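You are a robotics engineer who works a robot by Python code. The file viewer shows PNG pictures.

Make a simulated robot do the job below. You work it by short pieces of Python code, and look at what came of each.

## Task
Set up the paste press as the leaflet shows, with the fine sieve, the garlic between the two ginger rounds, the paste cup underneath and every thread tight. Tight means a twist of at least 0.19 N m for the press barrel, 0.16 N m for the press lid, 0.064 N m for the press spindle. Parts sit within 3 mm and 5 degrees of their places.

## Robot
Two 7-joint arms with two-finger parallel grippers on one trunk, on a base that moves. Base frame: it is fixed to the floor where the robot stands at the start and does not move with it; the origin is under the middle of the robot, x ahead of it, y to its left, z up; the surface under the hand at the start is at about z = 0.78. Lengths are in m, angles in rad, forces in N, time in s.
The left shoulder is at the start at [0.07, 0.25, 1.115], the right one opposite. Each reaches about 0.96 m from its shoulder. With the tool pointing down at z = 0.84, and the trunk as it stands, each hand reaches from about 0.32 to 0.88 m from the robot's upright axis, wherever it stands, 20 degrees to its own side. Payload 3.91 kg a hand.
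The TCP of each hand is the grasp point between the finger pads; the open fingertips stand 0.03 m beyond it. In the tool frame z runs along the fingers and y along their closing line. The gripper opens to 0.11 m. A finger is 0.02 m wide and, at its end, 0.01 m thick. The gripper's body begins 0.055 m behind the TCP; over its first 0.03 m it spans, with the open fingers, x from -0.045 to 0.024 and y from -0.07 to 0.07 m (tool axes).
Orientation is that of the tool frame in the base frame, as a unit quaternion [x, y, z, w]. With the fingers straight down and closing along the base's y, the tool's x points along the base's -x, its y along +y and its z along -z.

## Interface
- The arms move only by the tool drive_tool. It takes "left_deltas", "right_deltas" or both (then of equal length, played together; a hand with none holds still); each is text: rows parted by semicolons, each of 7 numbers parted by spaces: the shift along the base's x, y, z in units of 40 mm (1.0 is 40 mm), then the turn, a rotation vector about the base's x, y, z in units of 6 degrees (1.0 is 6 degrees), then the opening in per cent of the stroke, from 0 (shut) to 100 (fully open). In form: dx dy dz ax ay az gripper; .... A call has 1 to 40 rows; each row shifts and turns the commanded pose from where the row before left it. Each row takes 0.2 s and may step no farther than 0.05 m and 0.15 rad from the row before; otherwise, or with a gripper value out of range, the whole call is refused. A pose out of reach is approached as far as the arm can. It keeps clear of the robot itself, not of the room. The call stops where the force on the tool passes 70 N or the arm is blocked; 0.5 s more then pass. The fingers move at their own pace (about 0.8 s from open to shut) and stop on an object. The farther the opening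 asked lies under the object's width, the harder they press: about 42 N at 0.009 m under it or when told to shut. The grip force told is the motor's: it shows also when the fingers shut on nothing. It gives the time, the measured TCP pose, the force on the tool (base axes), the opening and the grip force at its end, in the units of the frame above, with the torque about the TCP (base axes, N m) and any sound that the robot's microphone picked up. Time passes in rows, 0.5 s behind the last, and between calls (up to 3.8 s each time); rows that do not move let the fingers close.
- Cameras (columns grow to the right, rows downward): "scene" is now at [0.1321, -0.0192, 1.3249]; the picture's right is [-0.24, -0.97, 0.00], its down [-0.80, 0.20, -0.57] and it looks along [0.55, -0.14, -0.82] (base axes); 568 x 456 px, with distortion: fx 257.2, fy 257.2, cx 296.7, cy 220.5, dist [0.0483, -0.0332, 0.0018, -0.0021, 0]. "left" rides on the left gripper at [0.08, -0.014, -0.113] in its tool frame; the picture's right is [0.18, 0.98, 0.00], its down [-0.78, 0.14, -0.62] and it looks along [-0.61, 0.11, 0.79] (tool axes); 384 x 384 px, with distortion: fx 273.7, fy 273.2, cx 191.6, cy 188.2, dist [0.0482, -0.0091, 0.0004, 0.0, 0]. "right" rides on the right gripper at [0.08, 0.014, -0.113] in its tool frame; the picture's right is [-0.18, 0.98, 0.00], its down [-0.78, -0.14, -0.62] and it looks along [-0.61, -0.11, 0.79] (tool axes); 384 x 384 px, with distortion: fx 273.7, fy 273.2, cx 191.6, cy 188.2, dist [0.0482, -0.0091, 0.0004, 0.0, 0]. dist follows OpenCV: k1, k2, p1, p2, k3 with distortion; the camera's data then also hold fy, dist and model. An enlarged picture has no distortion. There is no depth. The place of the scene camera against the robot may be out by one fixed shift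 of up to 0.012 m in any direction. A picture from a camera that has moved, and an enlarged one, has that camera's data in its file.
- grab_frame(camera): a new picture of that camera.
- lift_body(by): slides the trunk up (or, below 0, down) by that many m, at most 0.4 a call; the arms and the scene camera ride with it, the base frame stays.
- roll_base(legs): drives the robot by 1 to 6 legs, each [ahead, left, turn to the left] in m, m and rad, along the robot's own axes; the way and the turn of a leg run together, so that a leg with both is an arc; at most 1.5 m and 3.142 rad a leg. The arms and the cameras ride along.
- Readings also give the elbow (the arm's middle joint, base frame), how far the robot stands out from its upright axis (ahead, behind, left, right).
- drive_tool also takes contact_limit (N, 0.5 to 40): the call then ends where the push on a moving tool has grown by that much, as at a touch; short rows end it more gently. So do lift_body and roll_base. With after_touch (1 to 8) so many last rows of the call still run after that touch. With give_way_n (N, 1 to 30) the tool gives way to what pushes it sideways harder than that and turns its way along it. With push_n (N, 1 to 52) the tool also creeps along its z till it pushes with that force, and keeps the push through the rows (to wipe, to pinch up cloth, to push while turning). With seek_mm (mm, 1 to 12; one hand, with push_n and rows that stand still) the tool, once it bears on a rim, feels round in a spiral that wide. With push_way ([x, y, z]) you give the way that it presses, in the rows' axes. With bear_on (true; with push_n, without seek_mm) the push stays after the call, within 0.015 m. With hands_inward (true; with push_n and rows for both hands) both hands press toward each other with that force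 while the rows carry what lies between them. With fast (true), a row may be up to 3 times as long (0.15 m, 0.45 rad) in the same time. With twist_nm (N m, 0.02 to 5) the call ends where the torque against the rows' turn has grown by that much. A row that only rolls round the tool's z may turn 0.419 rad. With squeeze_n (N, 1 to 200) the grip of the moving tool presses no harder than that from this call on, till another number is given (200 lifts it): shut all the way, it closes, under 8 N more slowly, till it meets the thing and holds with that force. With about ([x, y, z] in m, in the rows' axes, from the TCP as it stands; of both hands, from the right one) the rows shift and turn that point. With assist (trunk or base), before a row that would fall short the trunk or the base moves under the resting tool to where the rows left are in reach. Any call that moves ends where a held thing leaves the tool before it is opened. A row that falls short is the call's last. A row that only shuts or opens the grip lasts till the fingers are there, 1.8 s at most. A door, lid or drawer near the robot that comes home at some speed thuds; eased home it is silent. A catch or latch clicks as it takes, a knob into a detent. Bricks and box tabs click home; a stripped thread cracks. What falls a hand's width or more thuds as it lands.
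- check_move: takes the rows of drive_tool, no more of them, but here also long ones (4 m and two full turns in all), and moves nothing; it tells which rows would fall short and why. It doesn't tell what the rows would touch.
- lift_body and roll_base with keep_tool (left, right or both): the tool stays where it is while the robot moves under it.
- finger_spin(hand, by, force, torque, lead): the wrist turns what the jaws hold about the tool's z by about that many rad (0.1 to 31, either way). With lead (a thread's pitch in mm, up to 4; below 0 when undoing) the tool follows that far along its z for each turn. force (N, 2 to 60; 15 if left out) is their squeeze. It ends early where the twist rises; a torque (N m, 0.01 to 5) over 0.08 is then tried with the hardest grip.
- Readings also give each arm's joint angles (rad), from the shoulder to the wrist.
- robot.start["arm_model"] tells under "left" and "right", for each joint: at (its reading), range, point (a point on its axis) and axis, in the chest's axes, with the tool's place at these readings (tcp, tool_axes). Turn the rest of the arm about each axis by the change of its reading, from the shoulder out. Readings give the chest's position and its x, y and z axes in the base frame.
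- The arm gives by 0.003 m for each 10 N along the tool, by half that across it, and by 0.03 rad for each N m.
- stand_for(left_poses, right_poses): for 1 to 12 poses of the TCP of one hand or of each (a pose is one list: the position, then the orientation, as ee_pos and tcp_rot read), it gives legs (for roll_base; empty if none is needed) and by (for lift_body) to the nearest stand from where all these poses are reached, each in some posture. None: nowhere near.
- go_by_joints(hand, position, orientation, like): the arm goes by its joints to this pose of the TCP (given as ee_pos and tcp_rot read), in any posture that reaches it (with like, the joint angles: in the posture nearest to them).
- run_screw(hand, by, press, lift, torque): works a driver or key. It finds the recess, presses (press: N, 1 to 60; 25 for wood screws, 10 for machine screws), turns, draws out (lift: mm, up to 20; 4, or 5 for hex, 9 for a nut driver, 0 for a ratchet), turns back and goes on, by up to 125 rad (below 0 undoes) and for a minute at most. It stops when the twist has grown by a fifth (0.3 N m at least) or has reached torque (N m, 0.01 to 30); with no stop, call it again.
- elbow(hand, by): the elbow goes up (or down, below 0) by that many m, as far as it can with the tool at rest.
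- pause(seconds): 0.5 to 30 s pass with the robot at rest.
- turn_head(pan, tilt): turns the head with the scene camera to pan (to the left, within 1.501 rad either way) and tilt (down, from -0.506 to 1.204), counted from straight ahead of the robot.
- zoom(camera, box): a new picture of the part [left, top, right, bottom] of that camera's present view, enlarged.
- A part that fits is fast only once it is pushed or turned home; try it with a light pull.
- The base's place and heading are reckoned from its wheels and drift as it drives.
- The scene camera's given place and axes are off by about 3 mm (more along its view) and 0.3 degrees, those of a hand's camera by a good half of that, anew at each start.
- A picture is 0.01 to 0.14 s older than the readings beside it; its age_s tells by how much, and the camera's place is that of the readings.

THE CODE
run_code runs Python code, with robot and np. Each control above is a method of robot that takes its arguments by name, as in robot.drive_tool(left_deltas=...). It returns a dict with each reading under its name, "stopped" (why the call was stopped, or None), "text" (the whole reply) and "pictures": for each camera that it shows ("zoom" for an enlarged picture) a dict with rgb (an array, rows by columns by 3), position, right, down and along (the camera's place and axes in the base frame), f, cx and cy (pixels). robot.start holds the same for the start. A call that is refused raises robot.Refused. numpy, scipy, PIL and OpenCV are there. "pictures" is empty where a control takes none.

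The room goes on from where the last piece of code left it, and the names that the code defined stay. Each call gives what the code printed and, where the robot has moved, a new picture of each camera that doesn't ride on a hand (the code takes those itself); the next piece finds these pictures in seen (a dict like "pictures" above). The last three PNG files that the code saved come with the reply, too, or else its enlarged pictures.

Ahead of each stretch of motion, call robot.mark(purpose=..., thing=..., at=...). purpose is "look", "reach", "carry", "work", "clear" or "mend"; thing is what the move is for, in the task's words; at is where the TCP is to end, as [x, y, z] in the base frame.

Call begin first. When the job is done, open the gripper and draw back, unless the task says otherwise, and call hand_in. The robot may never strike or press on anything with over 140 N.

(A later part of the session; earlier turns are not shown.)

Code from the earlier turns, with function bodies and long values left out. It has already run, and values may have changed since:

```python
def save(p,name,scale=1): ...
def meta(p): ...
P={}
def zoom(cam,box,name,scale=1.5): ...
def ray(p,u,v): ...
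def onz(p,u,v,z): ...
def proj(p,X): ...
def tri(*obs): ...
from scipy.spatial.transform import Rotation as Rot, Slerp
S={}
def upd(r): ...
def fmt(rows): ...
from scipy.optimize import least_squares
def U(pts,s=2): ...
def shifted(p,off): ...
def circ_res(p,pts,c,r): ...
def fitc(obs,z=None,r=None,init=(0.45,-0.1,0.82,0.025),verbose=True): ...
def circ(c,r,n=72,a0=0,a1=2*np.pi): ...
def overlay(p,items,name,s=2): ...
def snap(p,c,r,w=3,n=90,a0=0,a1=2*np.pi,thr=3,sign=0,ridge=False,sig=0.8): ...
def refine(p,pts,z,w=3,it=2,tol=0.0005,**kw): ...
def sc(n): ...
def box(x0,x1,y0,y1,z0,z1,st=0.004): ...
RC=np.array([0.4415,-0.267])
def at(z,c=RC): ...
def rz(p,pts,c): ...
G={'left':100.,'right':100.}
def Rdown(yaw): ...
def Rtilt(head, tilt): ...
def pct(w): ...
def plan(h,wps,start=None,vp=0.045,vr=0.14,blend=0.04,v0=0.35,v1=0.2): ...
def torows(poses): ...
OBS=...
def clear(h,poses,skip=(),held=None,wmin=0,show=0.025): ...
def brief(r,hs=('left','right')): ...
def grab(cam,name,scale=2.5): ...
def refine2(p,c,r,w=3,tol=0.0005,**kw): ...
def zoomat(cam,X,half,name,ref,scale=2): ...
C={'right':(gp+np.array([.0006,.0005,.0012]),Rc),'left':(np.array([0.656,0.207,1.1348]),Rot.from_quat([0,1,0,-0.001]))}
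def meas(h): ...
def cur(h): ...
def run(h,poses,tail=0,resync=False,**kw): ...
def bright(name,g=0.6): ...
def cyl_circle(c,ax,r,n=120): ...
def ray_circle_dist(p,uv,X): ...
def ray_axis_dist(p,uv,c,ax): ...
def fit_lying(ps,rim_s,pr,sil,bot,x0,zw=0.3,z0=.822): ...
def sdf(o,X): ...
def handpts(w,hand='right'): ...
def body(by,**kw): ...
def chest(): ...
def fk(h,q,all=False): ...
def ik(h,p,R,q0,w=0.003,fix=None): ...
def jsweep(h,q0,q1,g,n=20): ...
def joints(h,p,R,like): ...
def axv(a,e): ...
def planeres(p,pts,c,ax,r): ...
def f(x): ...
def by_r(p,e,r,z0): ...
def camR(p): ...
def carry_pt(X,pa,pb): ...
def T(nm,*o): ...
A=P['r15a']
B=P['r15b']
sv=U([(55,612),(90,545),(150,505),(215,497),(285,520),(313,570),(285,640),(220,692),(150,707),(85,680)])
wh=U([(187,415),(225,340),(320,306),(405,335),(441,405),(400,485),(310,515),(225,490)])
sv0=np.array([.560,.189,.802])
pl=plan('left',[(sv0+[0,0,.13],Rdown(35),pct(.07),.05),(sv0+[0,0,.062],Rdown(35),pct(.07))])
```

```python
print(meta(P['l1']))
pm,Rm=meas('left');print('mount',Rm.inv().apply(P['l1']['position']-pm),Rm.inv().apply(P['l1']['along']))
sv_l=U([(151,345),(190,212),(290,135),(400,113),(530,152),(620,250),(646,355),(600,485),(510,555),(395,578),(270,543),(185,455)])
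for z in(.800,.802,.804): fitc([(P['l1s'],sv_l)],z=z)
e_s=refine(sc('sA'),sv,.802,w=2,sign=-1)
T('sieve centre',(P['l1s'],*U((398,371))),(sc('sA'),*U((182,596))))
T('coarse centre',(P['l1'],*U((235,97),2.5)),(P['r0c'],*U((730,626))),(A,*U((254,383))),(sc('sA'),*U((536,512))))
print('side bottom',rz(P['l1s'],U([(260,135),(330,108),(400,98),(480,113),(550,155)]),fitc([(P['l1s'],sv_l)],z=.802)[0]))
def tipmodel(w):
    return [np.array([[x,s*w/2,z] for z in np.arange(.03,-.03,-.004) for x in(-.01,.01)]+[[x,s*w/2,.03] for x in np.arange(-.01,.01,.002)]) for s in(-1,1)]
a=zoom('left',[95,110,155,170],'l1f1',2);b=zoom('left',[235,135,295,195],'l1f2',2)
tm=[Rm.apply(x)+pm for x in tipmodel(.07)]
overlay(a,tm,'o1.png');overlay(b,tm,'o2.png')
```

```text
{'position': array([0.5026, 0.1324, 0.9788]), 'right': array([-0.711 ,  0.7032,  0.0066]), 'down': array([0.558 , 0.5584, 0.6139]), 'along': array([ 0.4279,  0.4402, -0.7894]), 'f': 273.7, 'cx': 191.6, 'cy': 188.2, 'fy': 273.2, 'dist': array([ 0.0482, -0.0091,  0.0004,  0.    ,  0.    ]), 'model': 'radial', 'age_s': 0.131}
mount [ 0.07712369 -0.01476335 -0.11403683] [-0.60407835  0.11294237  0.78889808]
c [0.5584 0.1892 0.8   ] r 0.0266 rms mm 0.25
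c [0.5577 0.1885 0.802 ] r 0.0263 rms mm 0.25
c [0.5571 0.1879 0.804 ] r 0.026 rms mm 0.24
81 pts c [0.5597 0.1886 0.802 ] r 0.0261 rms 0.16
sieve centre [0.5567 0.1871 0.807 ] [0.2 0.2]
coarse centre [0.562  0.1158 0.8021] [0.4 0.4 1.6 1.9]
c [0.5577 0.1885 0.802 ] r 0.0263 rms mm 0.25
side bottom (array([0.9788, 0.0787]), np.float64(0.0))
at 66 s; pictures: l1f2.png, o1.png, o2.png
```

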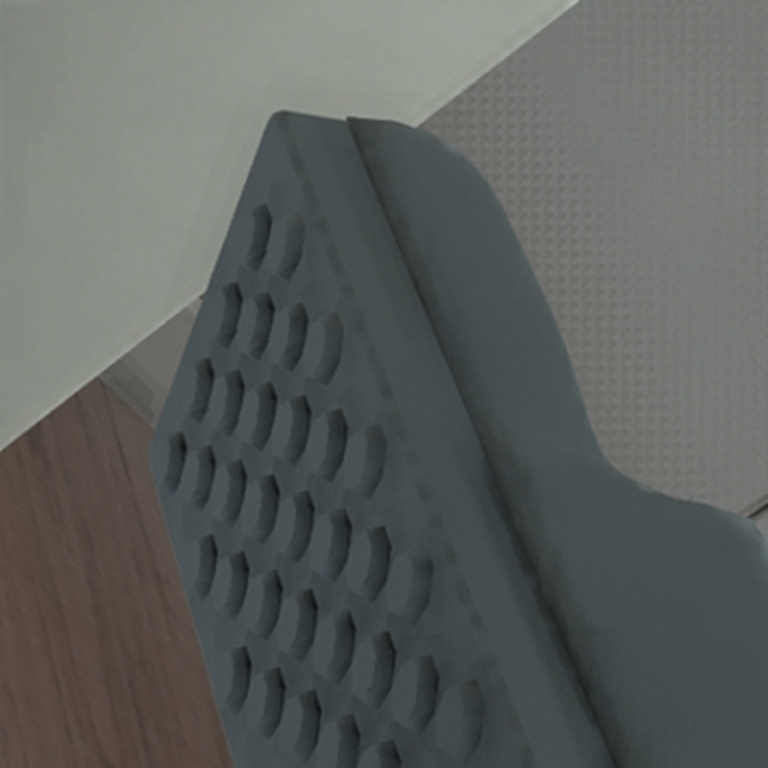

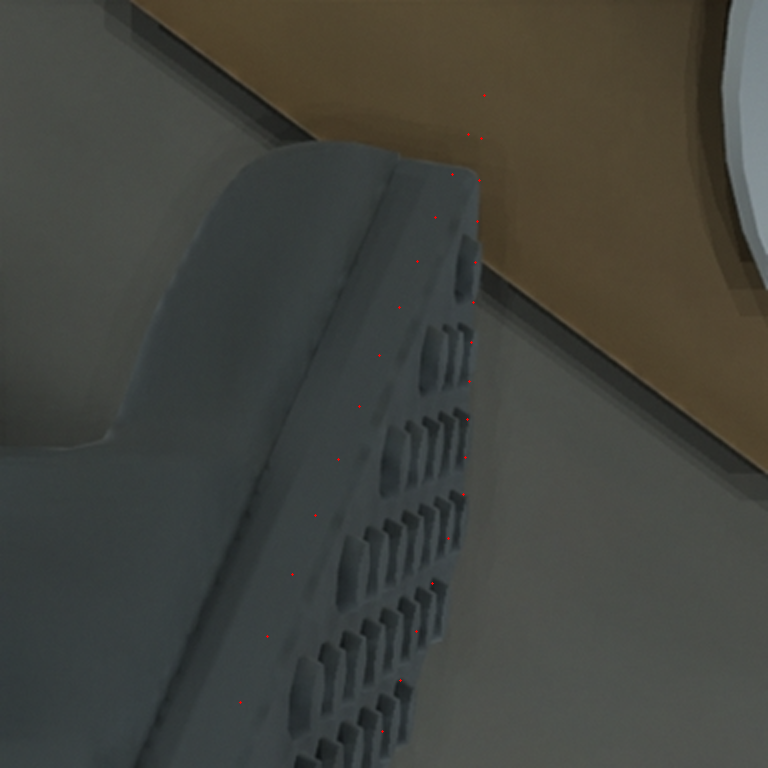

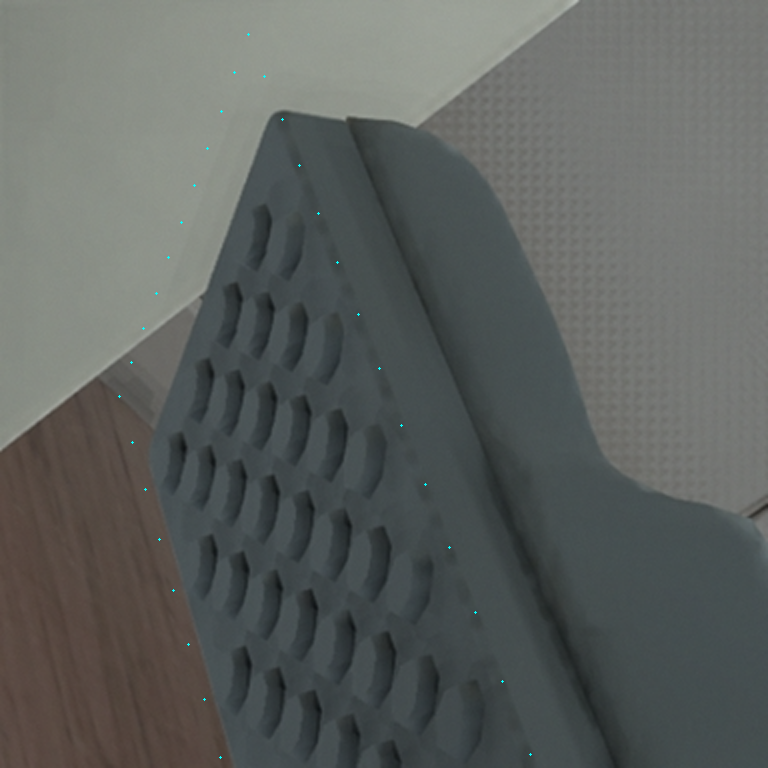

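```python
def toolcam(p,pos,Rm):
    q=dict(p);q['position']=np.array(pos);q['right'],q['down'],q['along']=Rm.T;return q
Rl0=Rot.from_quat([0,1,0,-.001]).inv().as_matrix()@camR(P['l0']);Rl1=Rdown(35).inv().as_matrix()@camR(P['l1'])
print(Rl0.T,Rl1.T,sep='\n')
print('l0 mount',Rdown(0).inv().apply(P['l0']['position']-np.array([.656,.207,1.1348])),'l1 mount by cmd',Rdown(35).inv().apply(P['l1']['position']-C['left'][0]))
RML=Rot.from_matrix([Rl0,Rl1]).mean().as_matrix()
obs=[('l1f2',U((273,108)),(.01,.035,.03),1),('l1f2',U((149,457)),(-.01,.035,.03),1),('l1f1',U((479,170)),(.01,-.035,.03),1),
 ('l0',U((191,236)),(.01,-.055,.03),.5),('l0',U((193,297)),(-.01,-.055,.03),.5),('l0',U((578,298)),(.01,.055,.03),.5),('l0',U((555,350)),(-.01,.055,.03),.5)]
def f(x,free):
    out=[]
    for n,uv,X,w in obs:
        X=np.array(X);X[0]*=x[3];X[1]+=np.sign(X[1])*x[4]
        o,d=ray(toolcam(P[n],x[:3],RML),*uv);Y=X-o;out+=list(w*(Y-d*(Y@d)))
    return out+[free*(x[3]-1)*.01,free*x[4]]
for free in(10,.1):
    s=least_squares(f,[.08,-.014,-.113,1,0],args=(free,),x_scale=[.001,.001,.001,.1,.001]);print(np.round(s.x,4),1000*np.std(s.fun))
```

```text
[[ 1.79499841e-01  9.83700000e-01  2.58999841e-04]
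 [-7.74067251e-01  1.41500000e-01 -6.17149367e-01]
 [-6.07174787e-01  1.10600000e-01  7.86787225e-01]]
[[ 0.17907815  0.98384056 -0.0066    ]
 [-0.77737192  0.13735885 -0.6139    ]
 [-0.60300351  0.11515737  0.7894    ]]
l0 mount [ 0.0792 -0.0129 -0.1157] l1 mount by cmd [ 0.07948375 -0.01344072 -0.1148    ]
[ 0.0785 -0.0156 -0.1098  0.9986  0.    ] 0.20092971169088245
[ 7.940e-02 -1.570e-02 -1.118e-01  9.647e-01  7.000e-04] 0.08463766619149972
at 66 s; pictures: none, as the robot has not moved
```

```python
ML=np.array([.0792,-.0157,-.1112])
def lc(p,pose=None):
    pp,RR=C['left'] if pose is None else pose
    return toolcam(p,pp+RR.apply(ML),RR.as_matrix()@RML)
a=lc(P['l1s'])
c,rr,e=refine2(a,fitc([(a,sv_l)],r=.0261,init=(0,0,.8,.0261))[0],.0261,w=2.5,sign=-1,thr=2)
csv=by_r(a,e,.0261,.8)
def zfor(p,pts,c,r):
    s=least_squares(lambda x:circ_res(p,pts,np.array([c[0],c[1],x[0]]),r),[c[2]],x_scale=.001);return round(s.x[0],4),round(1000*np.std(s.fun),2)
print('centre hole',onz(a,*U((398,371)),csv[2]))
print('side bottom',zfor(a,U([(260,135),(330,108),(400,98),(480,113),(550,155)]),csv,.0261))
print('top face',fitc([(a,U([(160,350),(200,220),(290,147),(400,128),(520,160),(612,255),(637,355),(595,480),(395,574),(270,540)]))],z=csv[2]+.001))
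b=sc('sA');cs=fitc([(b,e_s)],z=.802)[0]
print('scene: side bottom',zfor(b,U([(130,715),(190,714),(250,690),(300,645),(320,595)]),cs,.0261),'bevel low',zfor(b,U([(150,707),(220,692),(285,640)]),cs,.0261),'top face',fitc([(b,U([(57,612),(150,506),(215,499),(280,520),(306,570),(275,635),(210,684),(140,697),(85,675)]))],z=.803))
overlay(a,[circ(csv,.0261),circ(csv-[0,0,.005],.0261)],'o1.png')
```

```text
c [0.5595 0.1862 0.7999] r 0.0261 rms mm 0.23
90 pts c [0.5595 0.1861 0.7999] r 0.0260 rms 0.11
c [0.5597 0.1863 0.7995] r 0.0261 rms mm 0.11
centre hole [0.56015687 0.18674559 0.79947386]
side bottom (np.float64(0.7949), np.float64(0.23))
c [0.5597 0.1863 0.8005] r 0.0252 rms mm 0.16
top face (array([0.55972539, 0.18625515, 0.80047386]), np.float64(0.025177231555530716))
c [0.5597 0.1886 0.802 ] r 0.0261 rms mm 0.16
c [0.5603 0.1887 0.803 ] r 0.0248 rms mm 0.42
scene: side bottom (np.float64(0.7976), np.float64(0.1)) bevel low (np.float64(0.8019), np.float64(0.31)) top face (array([0.56025024, 0.18867219, 0.803     ]), np.float64(0.024782179109168172))
at 66 s; pictures: o1.png
```

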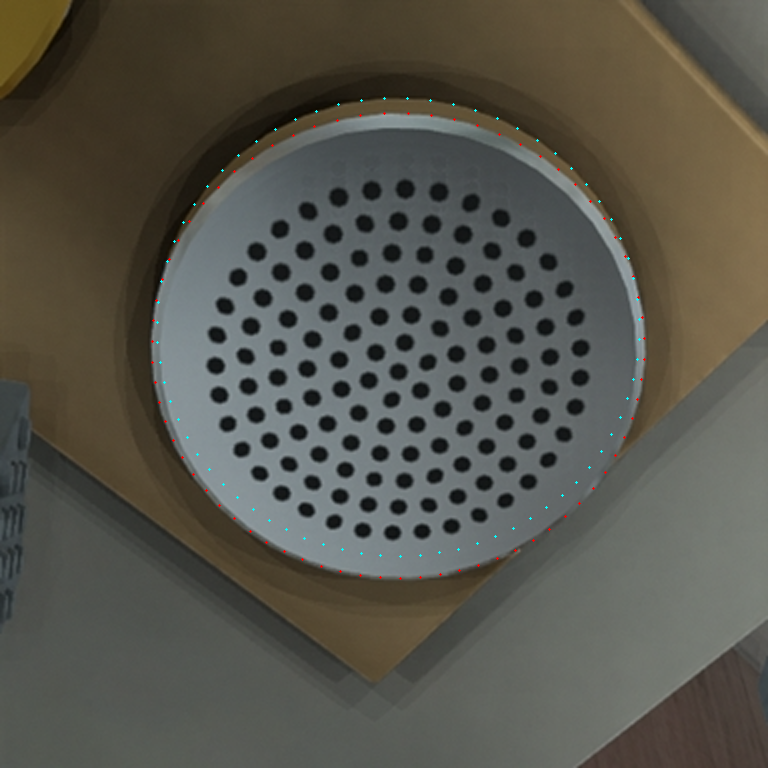

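```python
g=np.array([csv[0],csv[1],.8265])
pl=plan('left',[(g+[0,0,.012],None,pct(.062),.008),(g,None,pct(.06))],vp=.014)
run('left',pl)
grab('left','l2');a=zoom('left',[105,105,285,285],'l2s',2);a=lc(a)
c,rr,e=refine2(a,csv,.0261,w=8,sign=-1,thr=2);c2=by_r(a,e,.0261,.8);print('in tool',C['left'][1].inv().apply(c2-C['left'][0]))
overlay(a,[circ(c2,.0261)]+[C['left'][1].apply(x)+C['left'][0] for x in tipmodel(S['left_gripper_width'])],'o1.png')
```

```text
t 68.0 stopped: None
left [0.5583 0.187  0.8296] [-0.301  0.954  0.002  0.   ] F [-0.5, -0.4, -0.6] T [-0.01, 0.01, 0.0] w 0.0598 ff 0.0 q [1.234, 0.693, -1.684, 1.71, 1.257, -1.292, 1.688]
  | left joints allow a turn about the tool's z of: [4.712, -1.396]
  err mm [-1.4  0.7  3.1] deg [0.22 0.07 0.02]
66 pts c [0.5593 0.184  0.7995] r 0.0260 rms 0.14
c [0.5596 0.1843 0.7987] r 0.0261 rms mm 0.14
in tool [ 0.00119719 -0.00151806  0.02779336]
at 68 s; pictures: scene, l2.png, l2s.png, o1.png
```

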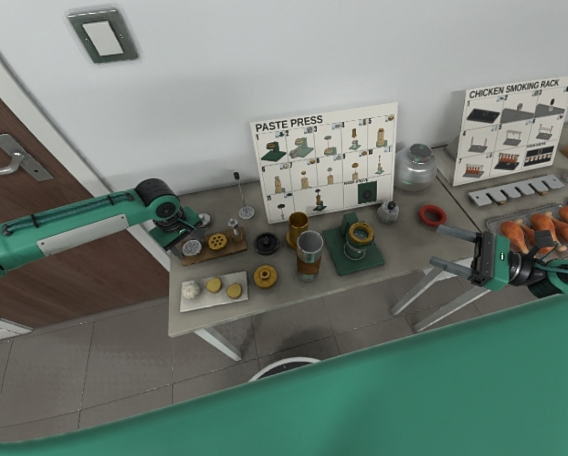

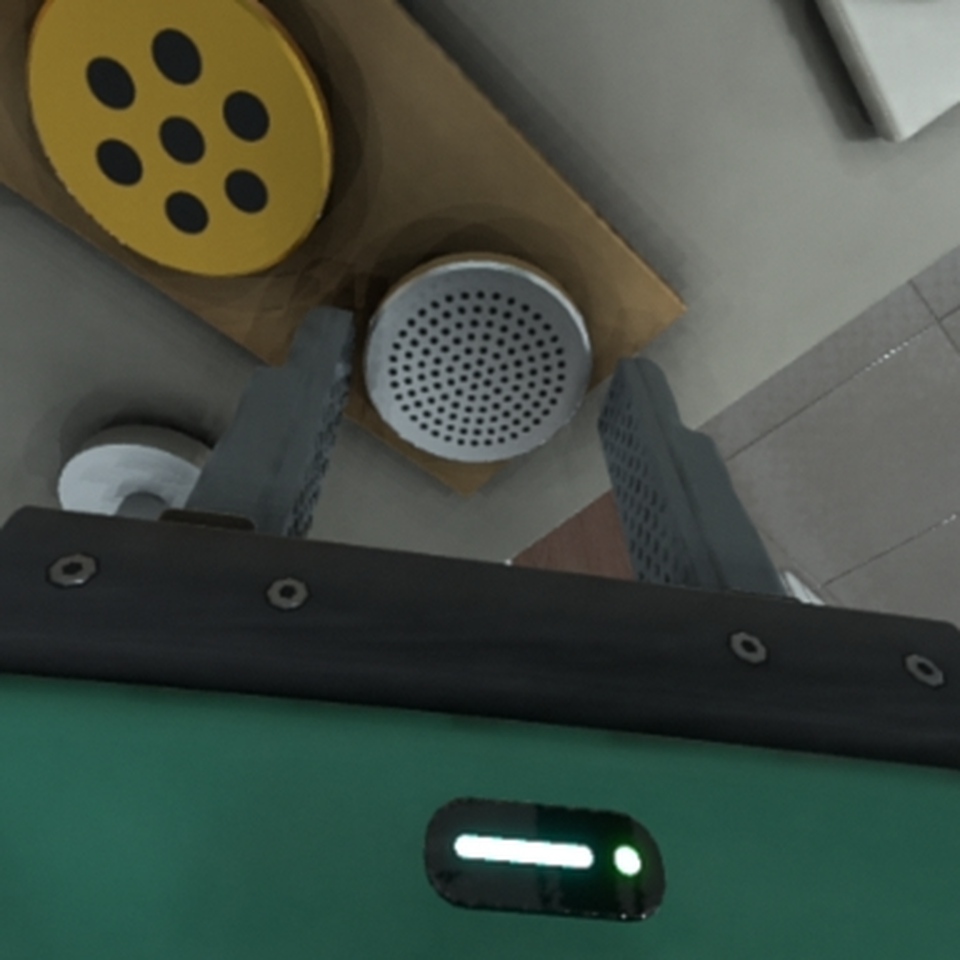

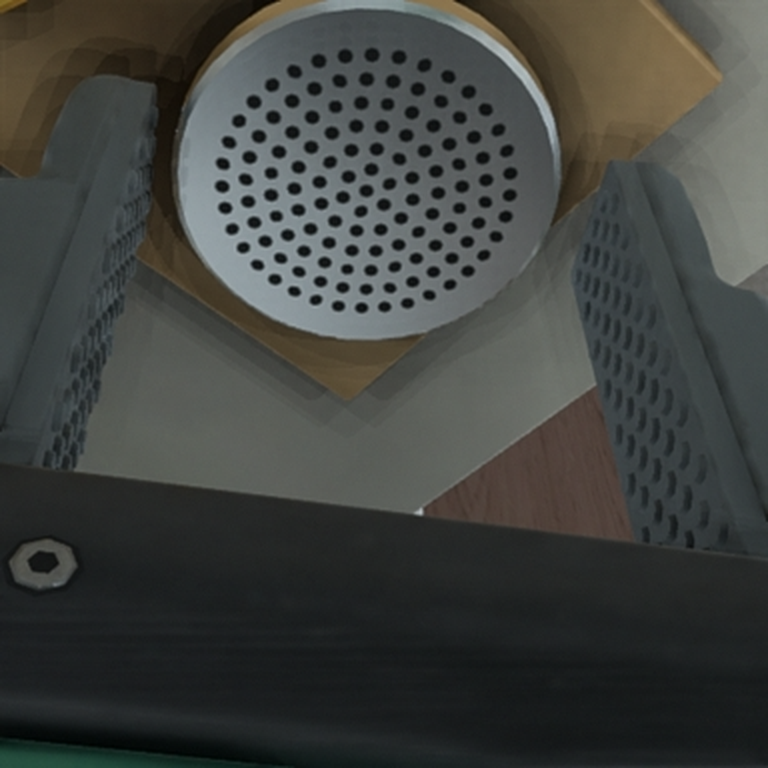

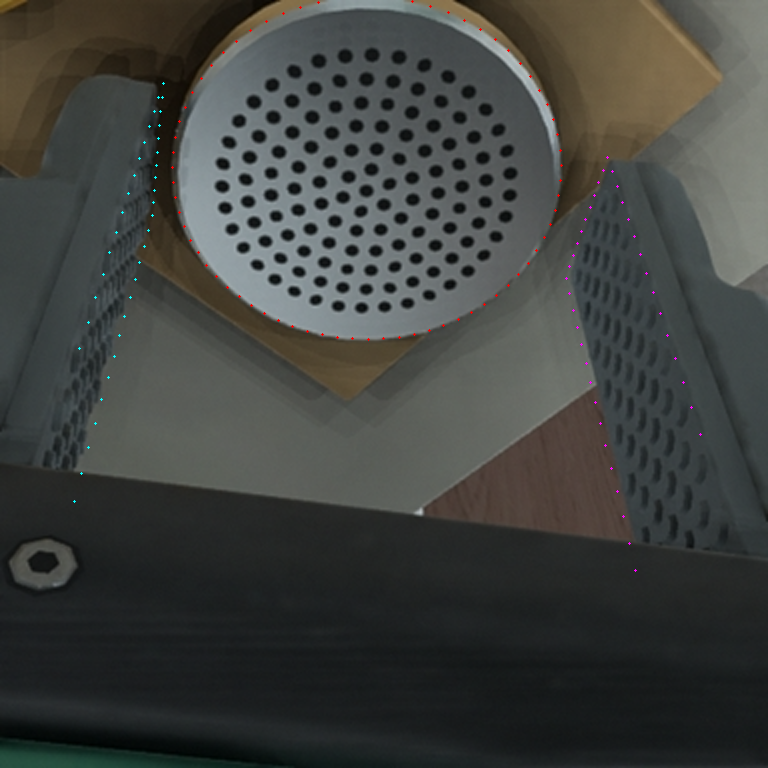

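```python
ML=np.array([.0793,-.0157,-.1116])
p0,R0=C['left'];p1=p0+R0.apply([.0012,-.0015,.0002])
pl=[(p0,R0,G['left']),(p1,R0,pct(.0598)),(p1,R0,pct(.0598)),(p1,R0,0.)]
run('left',pl,tail=1,squeeze_n=16)
grab('left','l3');a=lc(zoom('left',[120,80,270,230],'l3s',2))
c,rr,e=refine2(a,p1-[0,0,.0275],.0261,w=8,sign=-1,thr=2);c2=by_r(a,e,.0261,.8);sv_t=R0.inv().apply(c2-p1);print('in tool',sv_t)
overlay(a,[circ(c2,.0261)]+[C['left'][1].apply(x)+C['left'][0] for x in tipmodel(S['left_gripper_width']+.001)],'o1.png')
```

```text
t 69.3 stopped: None
left [0.5589 0.1868 0.83  ] [-0.301  0.954  0.003 -0.001] F [-0.2, 0.5, 1.9] T [0.02, 0.05, -0.01] w 0.0512 ff 13.3 q [1.236, 0.688, -1.682, 1.707, 1.258, -1.295, 1.689]
  | left joints allow a turn about the tool's z of: [4.712, -1.396]
  err mm [-0.7  2.4  3.7] deg [0.29 0.21 0.02]
78 pts c [0.5587 0.1838 0.7988] r 0.0260 rms 0.12
c [0.559  0.184  0.7983] r 0.0261 rms mm 0.12
in tool [7.03199830e-04 5.21783125e-05 2.80496802e-02]
at 69 s; pictures: scene, l3.png, l3s.png, o1.png
```

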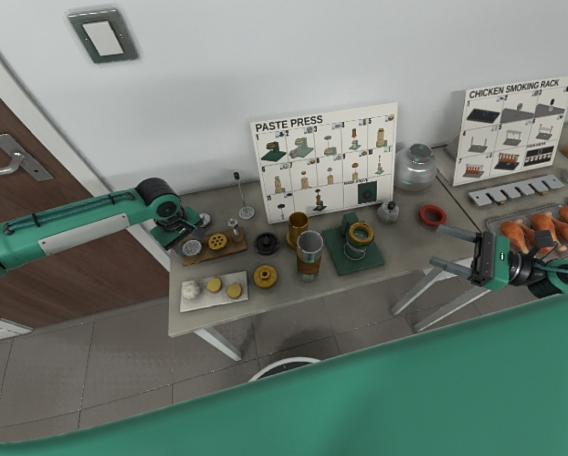

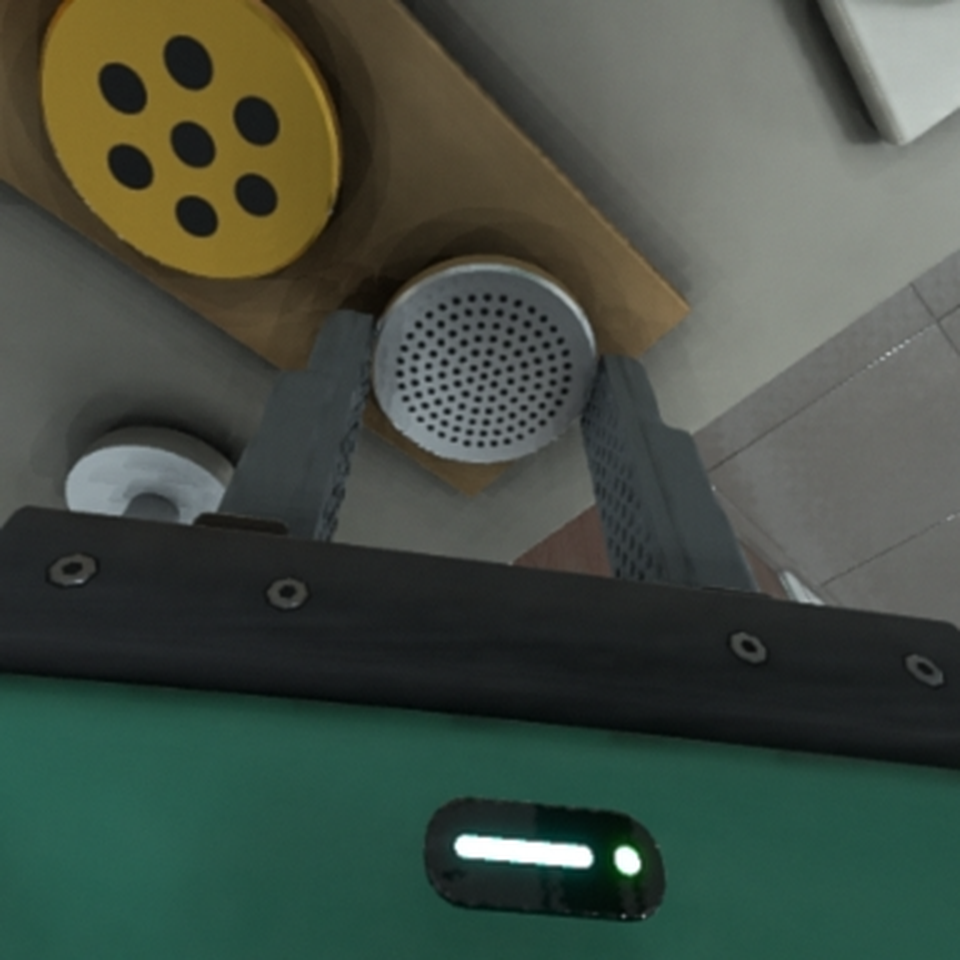

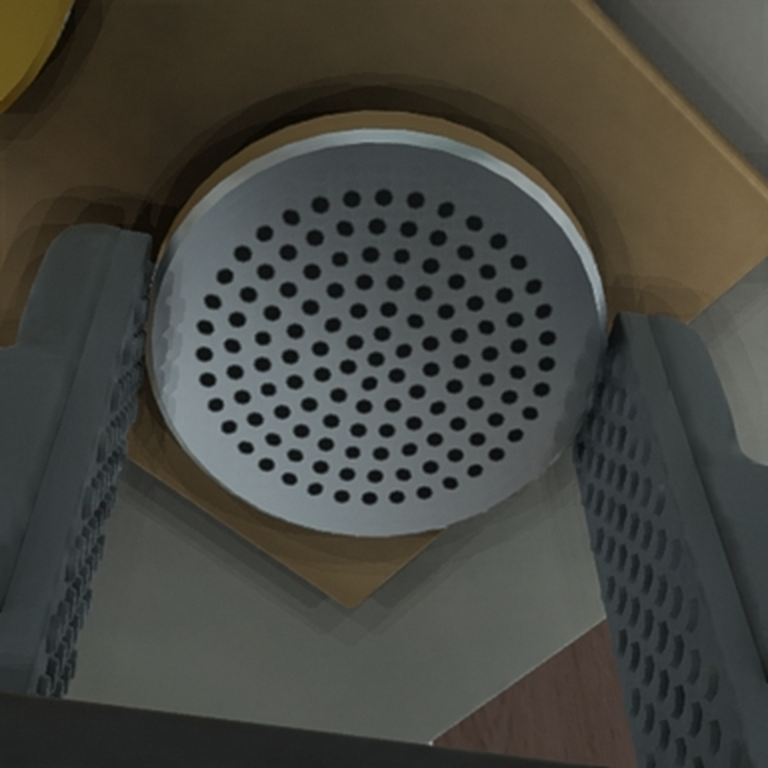

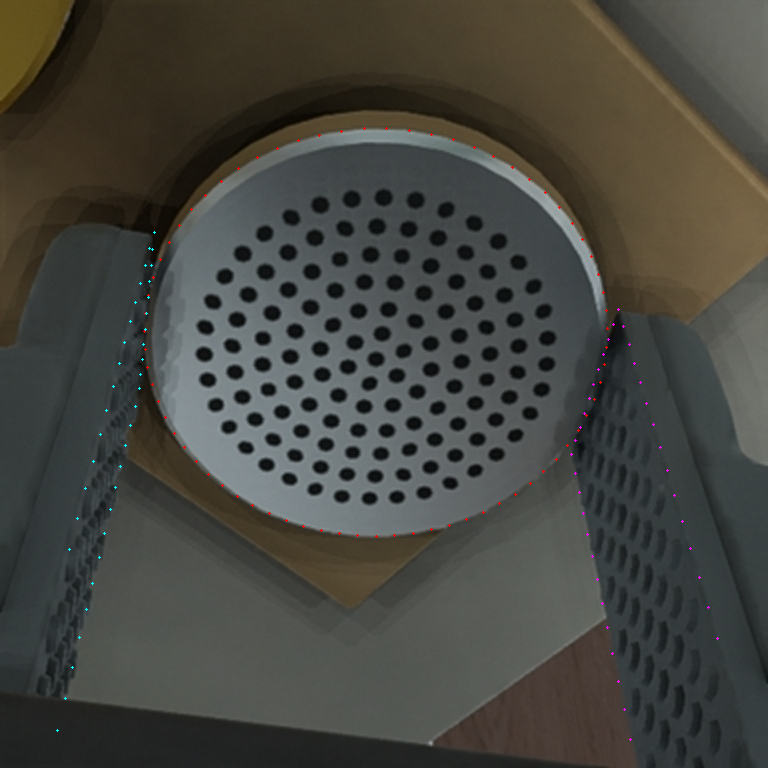

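```python
robot.mark(purpose='carry',thing='fine sieve',at=[.4415,-.267,.921])
p0,R0=C['left']
pl=plan('left',[(p0+[0,0,.008],None,None)],vp=.006)
run('left',pl,tail=2)
def svcheck(name):
    p1,R1=C['left'];a=lc(zoom('left',[120,80,270,230],name,2))
    c,rr,e=refine2(a,p1+R1.apply(sv_t),.0261,w=5,sign=-1,thr=2);c2=by_r(a,e,.0261,p1[2]-.028);print('in tool',np.round(R1.inv().apply(c2-p1),4));return c2
svcheck('l4s')
```

```text
t 70.4 stopped: None
left [0.5579 0.186  0.8365] [-0.301  0.954  0.002 -0.002] F [0.2, 0.0, -1.3] T [0.0, 0.01, 0.03] w 0.0512 ff 13.8 q [1.243, 0.693, -1.677, 1.719, 1.265, -1.306, 1.693]
  | left joints allow a turn about the tool's z of: [4.712, -1.396]
  err mm [-1.7  1.6  2.2] deg [0.15 0.29 0.02]
84 pts c [0.559  0.1839 0.8063] r 0.0261 rms 0.16
c [0.559  0.1839 0.8062] r 0.0261 rms mm 0.16
in tool [ 0.0007 -0.      0.0281]
at 70 s; pictures: scene, l4s.png
```

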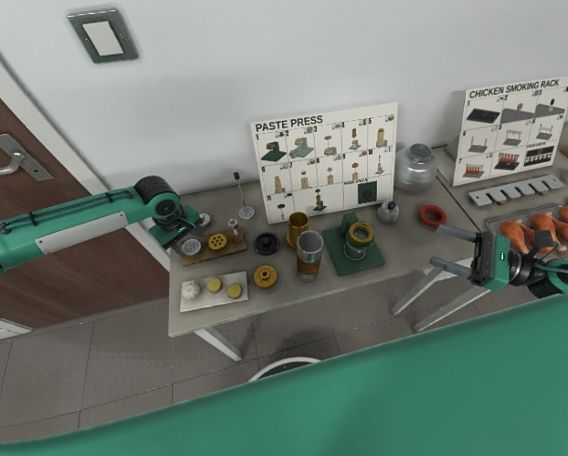

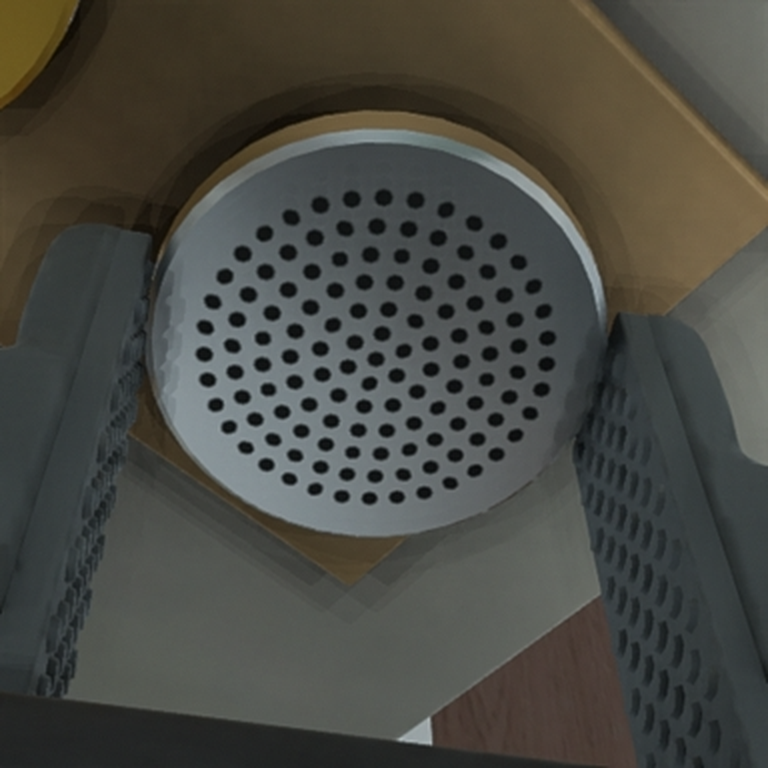

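```python
def sync(h,k=0.6):
    pm,Rm=meas(h);p,R=C[h];C[h]=(p+k*(pm-p),R)
sync('left',.9);p0,R0=C['left']
heldS=np.concatenate([circ((0,0,z),.0262,36) for z in(.027,.034)])
tp=at(.953)
pl=plan('left',[(p0+[-.003,-.005,.13],Rdown(30),None,.07),(np.array([.50,-.07,1.045]),Rdown(12),None,.08),(tp+[.004,.01,.075],Rdown(0),None,.06),(tp,Rdown(0),None)],vp=.042)
clear('left',pl,held=heldS,wmin=.052,show=.05);print(robot.check_move(left_deltas=fmt(torows(pl)))['text'])
run('left',pl);print(S['left_elbow']);sync('left')
grab('left','l5');zoom('right',[160,45,250,150],'r16',2);zoom('scene',[330,205,395,260],'s10',2)
```

```text
rows 17 clear: {'tumbler': (np.float64(48.2), 11, 'held'), 'post': (np.float64(45.8), 16, 'held'), 'collar': (np.float64(42.0), 16, 'held'), 'ring': (np.float64(26.0), 16, 'held'), 'table': (np.float64(29.8), 0, 'held'), 'coarse': (np.float64(14.0), 0, 'tip'), 'board': (np.float64(23.8), 0, 'held')}
every row is in reach
t 74.3 stopped: None
left [ 0.4408 -0.2681  0.9526] [ 0.     1.    -0.001 -0.003] F [-0.4, -0.2, -1.0] T [-0.03, 0.02, 0.05] w 0.0512 ff 13.6 q [1.407, -0.323, -1.658, 1.281, 1.435, -1.491, 1.616]
  | left joints allow a turn about the tool's z of: [4.538, -1.396]
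  err mm [-0.7 -1.1 -0.4] deg [-0.11  0.34  0.  ]
[0.4383, 0.1035, 1.1731]
at 74 s; pictures: scene, l5.png, r16.png, s10.png
```

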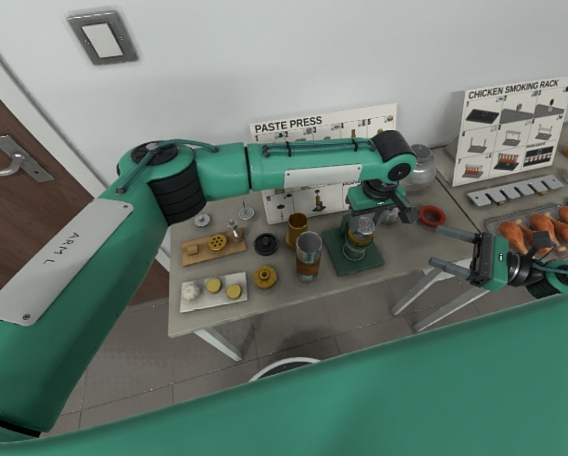

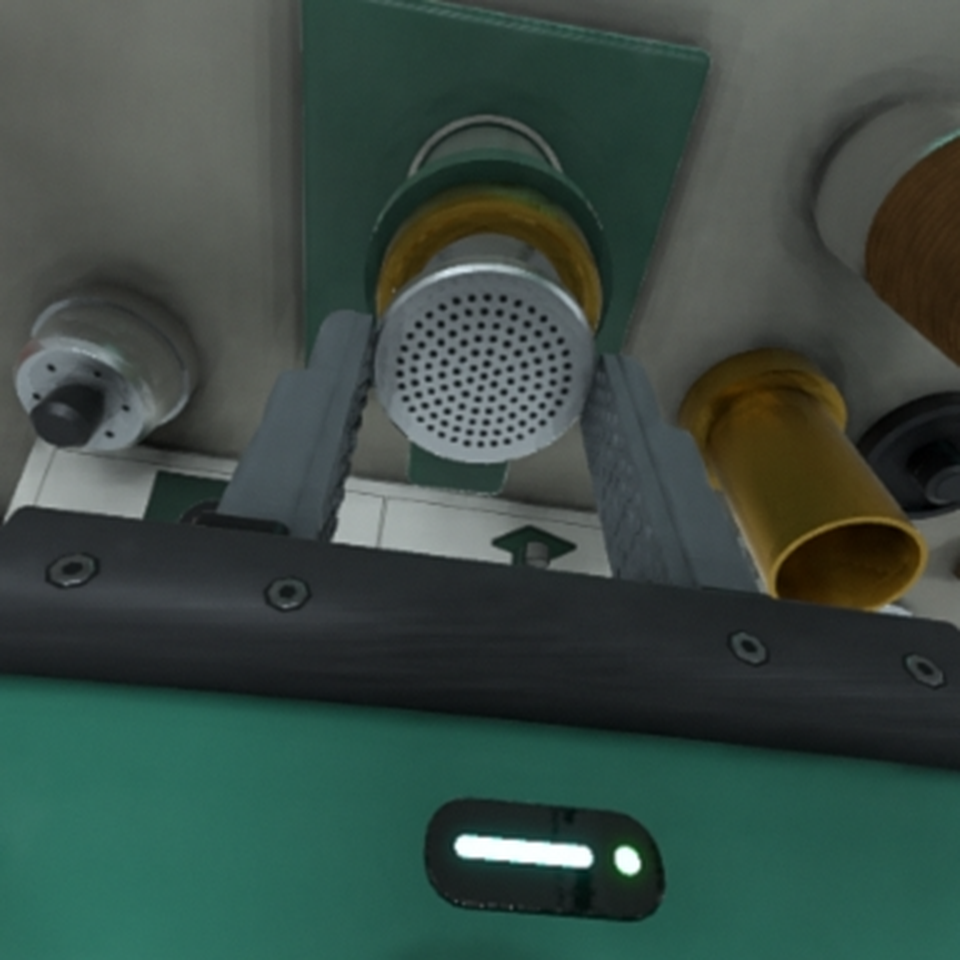

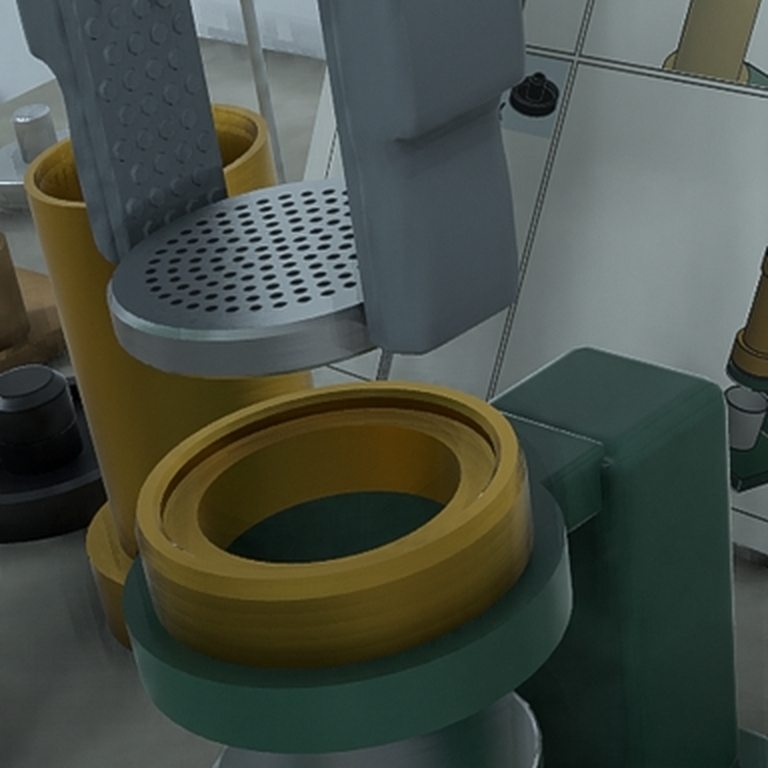

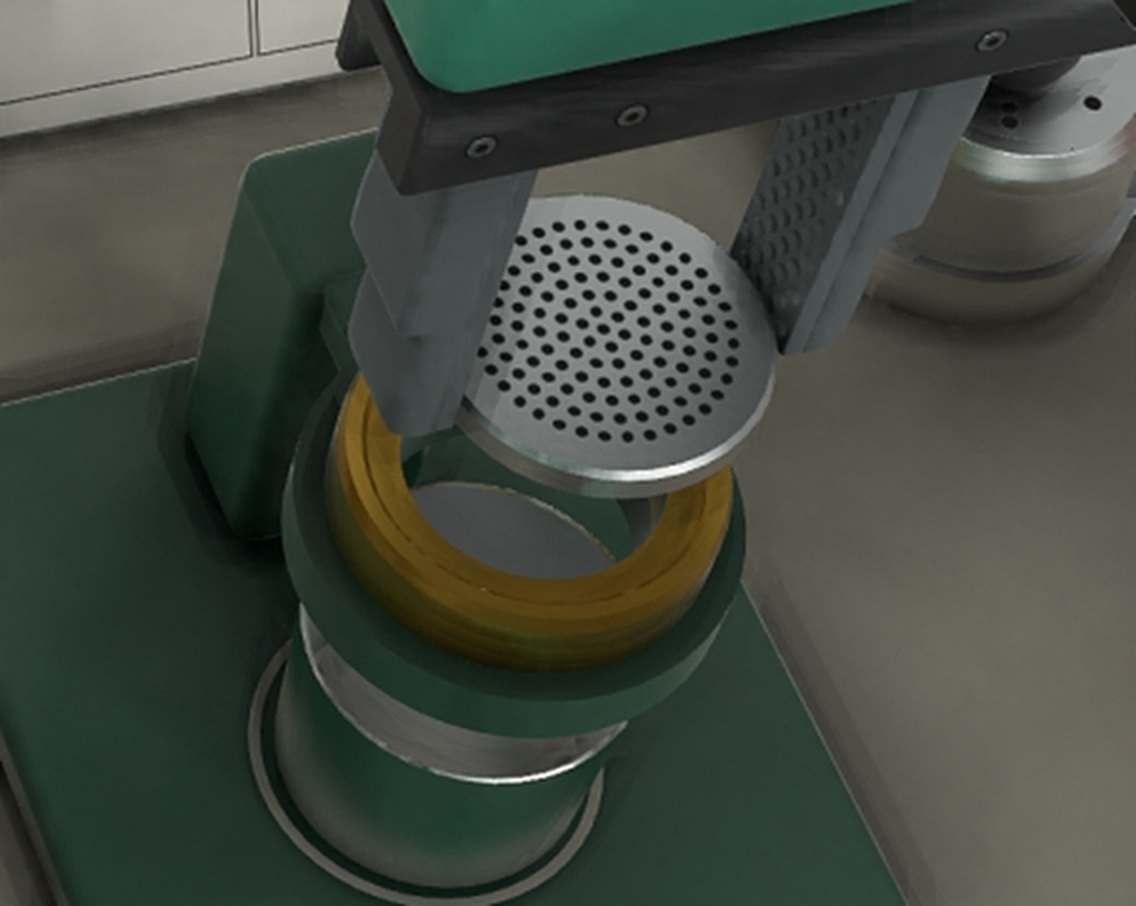

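```python
def anchor(p,c,r,**kw):
    c1,rr,e=refine2(p,c,r,**kw);return shifted(p,np.array(c)-c1),e
Rr,e=anchor(P['r16'],at(.889),.021,w=6,thr=2);by_r(Rr,e,.021,.889)
b=sc('s10');e=snap(b,at(.889),.021,w=5,a0=np.radians(70),a1=np.radians(240),thr=3);c1,_=fitc([(b,e)],z=.889,r=.021);Sr=shifted(b,at(.889)-c1)
sv_r=U([(108,300),(122,325),(170,339),(240,342),(310,328),(360,309),(130,248),(200,208),(270,186),(330,180)])
sv_s=U([(470,405),(540,458),(630,481),(710,461),(760,415),(777,355),(745,275),(680,220),(580,195),(535,198)])
c,rr=fitc([(Rr,sv_r),(Sr,sv_s)],init=(0,0,.925,.026))
print('centre hole',tri((Rr,*U((271,258))),(Sr,*U((605,328)))))
print('bottom',zfor(Rr,U([(120,345),(160,366),(230,376),(300,370),(370,350)]),c,.0261))
print('ring top',rz(Rr,U([(136,510),(170,565),(260,585),(380,565),(480,520),(520,450),(470,392),(380,381),(250,410)]),RC))
a=lc(zoom('left',[130,45,260,175],'l5r',2))
overlay(a,[circ(at(.889),.021),circ(at(.892),.0305),circ(at(.875),.0366)],'o1.png')
overlay(Rr,[circ(c,.0261),circ(at(.889),.021),circ(at(.892),.0305),circ(at(.892),.0267)],'o2.png')
print(C['left'][0]+C['left'][1].apply(sv_t))
```

```text
90 pts c [ 0.441  -0.2682  0.889 ] r 0.0207 rms 0.08
c [ 0.4437 -0.2641  0.8871] r 0.021 rms mm 0.08
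c [ 0.441  -0.2657  0.889 ] r 0.021 rms mm 0.16
c [ 0.4396 -0.2691  0.9278] r 0.0258 rms mm 0.47
centre hole (array([ 0.4388144 , -0.26880934,  0.92857892]), [np.float64(0.001251761982609134), np.float64(0.001251761982609249)])
bottom (np.float64(0.9228), np.float64(0.34))
ring top (array([0.8914, 0.0303]), np.float64(0.55))
[ 0.4403768  -0.26760782  0.92471032]
at 74 s; pictures: l5r.png, o1.png, o2.png
```

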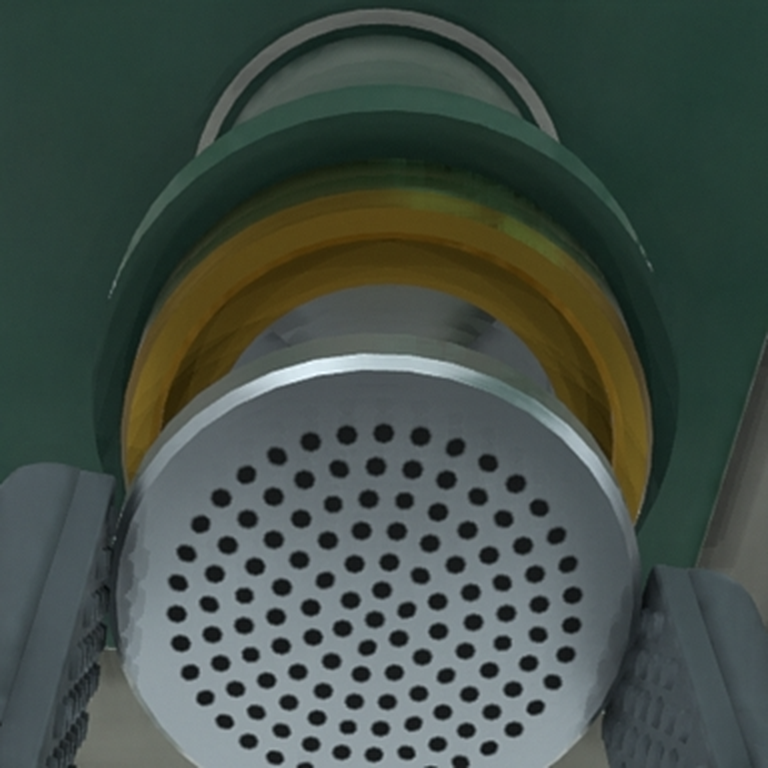

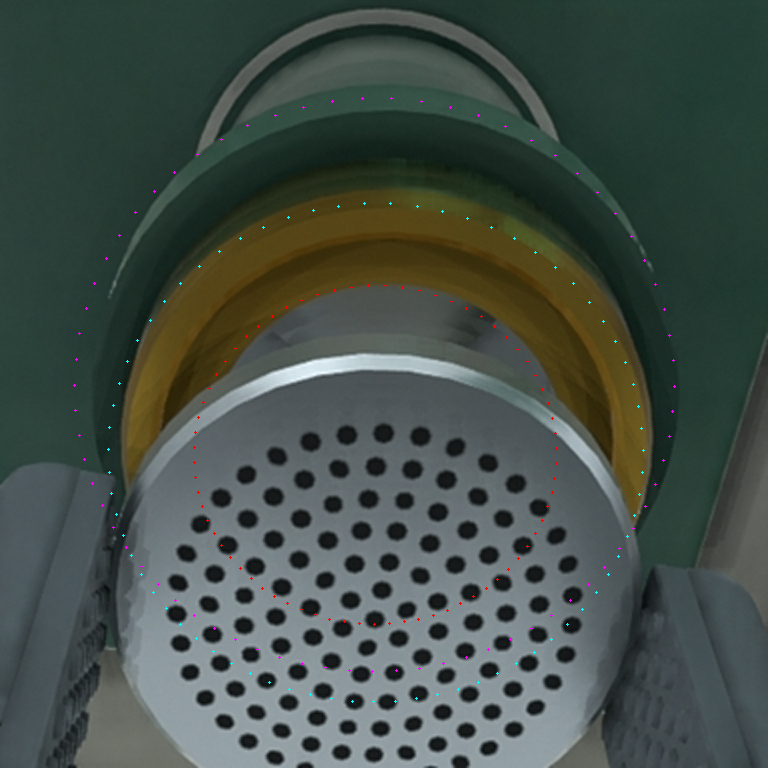

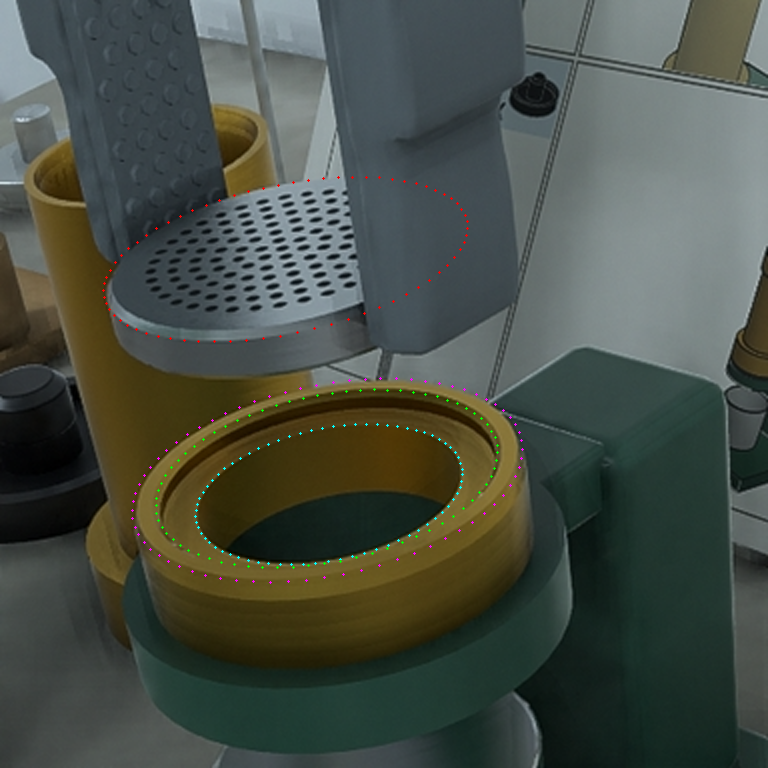

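```python
p0,R0=C['left']
pl=plan('left',[(p0+[.0018,.002,-.026],None,None)],vp=.012)
run('left',pl,tail=1)
zoom('right',[165,75,245,150],'r17',2);zoom('scene',[335,210,390,255],'s11',2);zoom('left',[125,65,265,205],'l6',2)
```

```text
t 75.4 stopped: None
left [ 0.4438 -0.2665  0.9253] [ 0.     1.    -0.001 -0.003] F [0.6, 0.4, -1.1] T [0.02, 0.02, -0.01] w 0.0512 ff 13.6 q [1.365, -0.323, -1.688, 1.26, 1.405, -1.461, 1.602]
  | left joints allow a turn about the tool's z of: [4.538, -1.396]
  err mm [ 0.9 -0.8 -1.5] deg [-0.11  0.34  0.  ]
at 75 s; pictures: scene, r17.png, s11.png, l6.png
```

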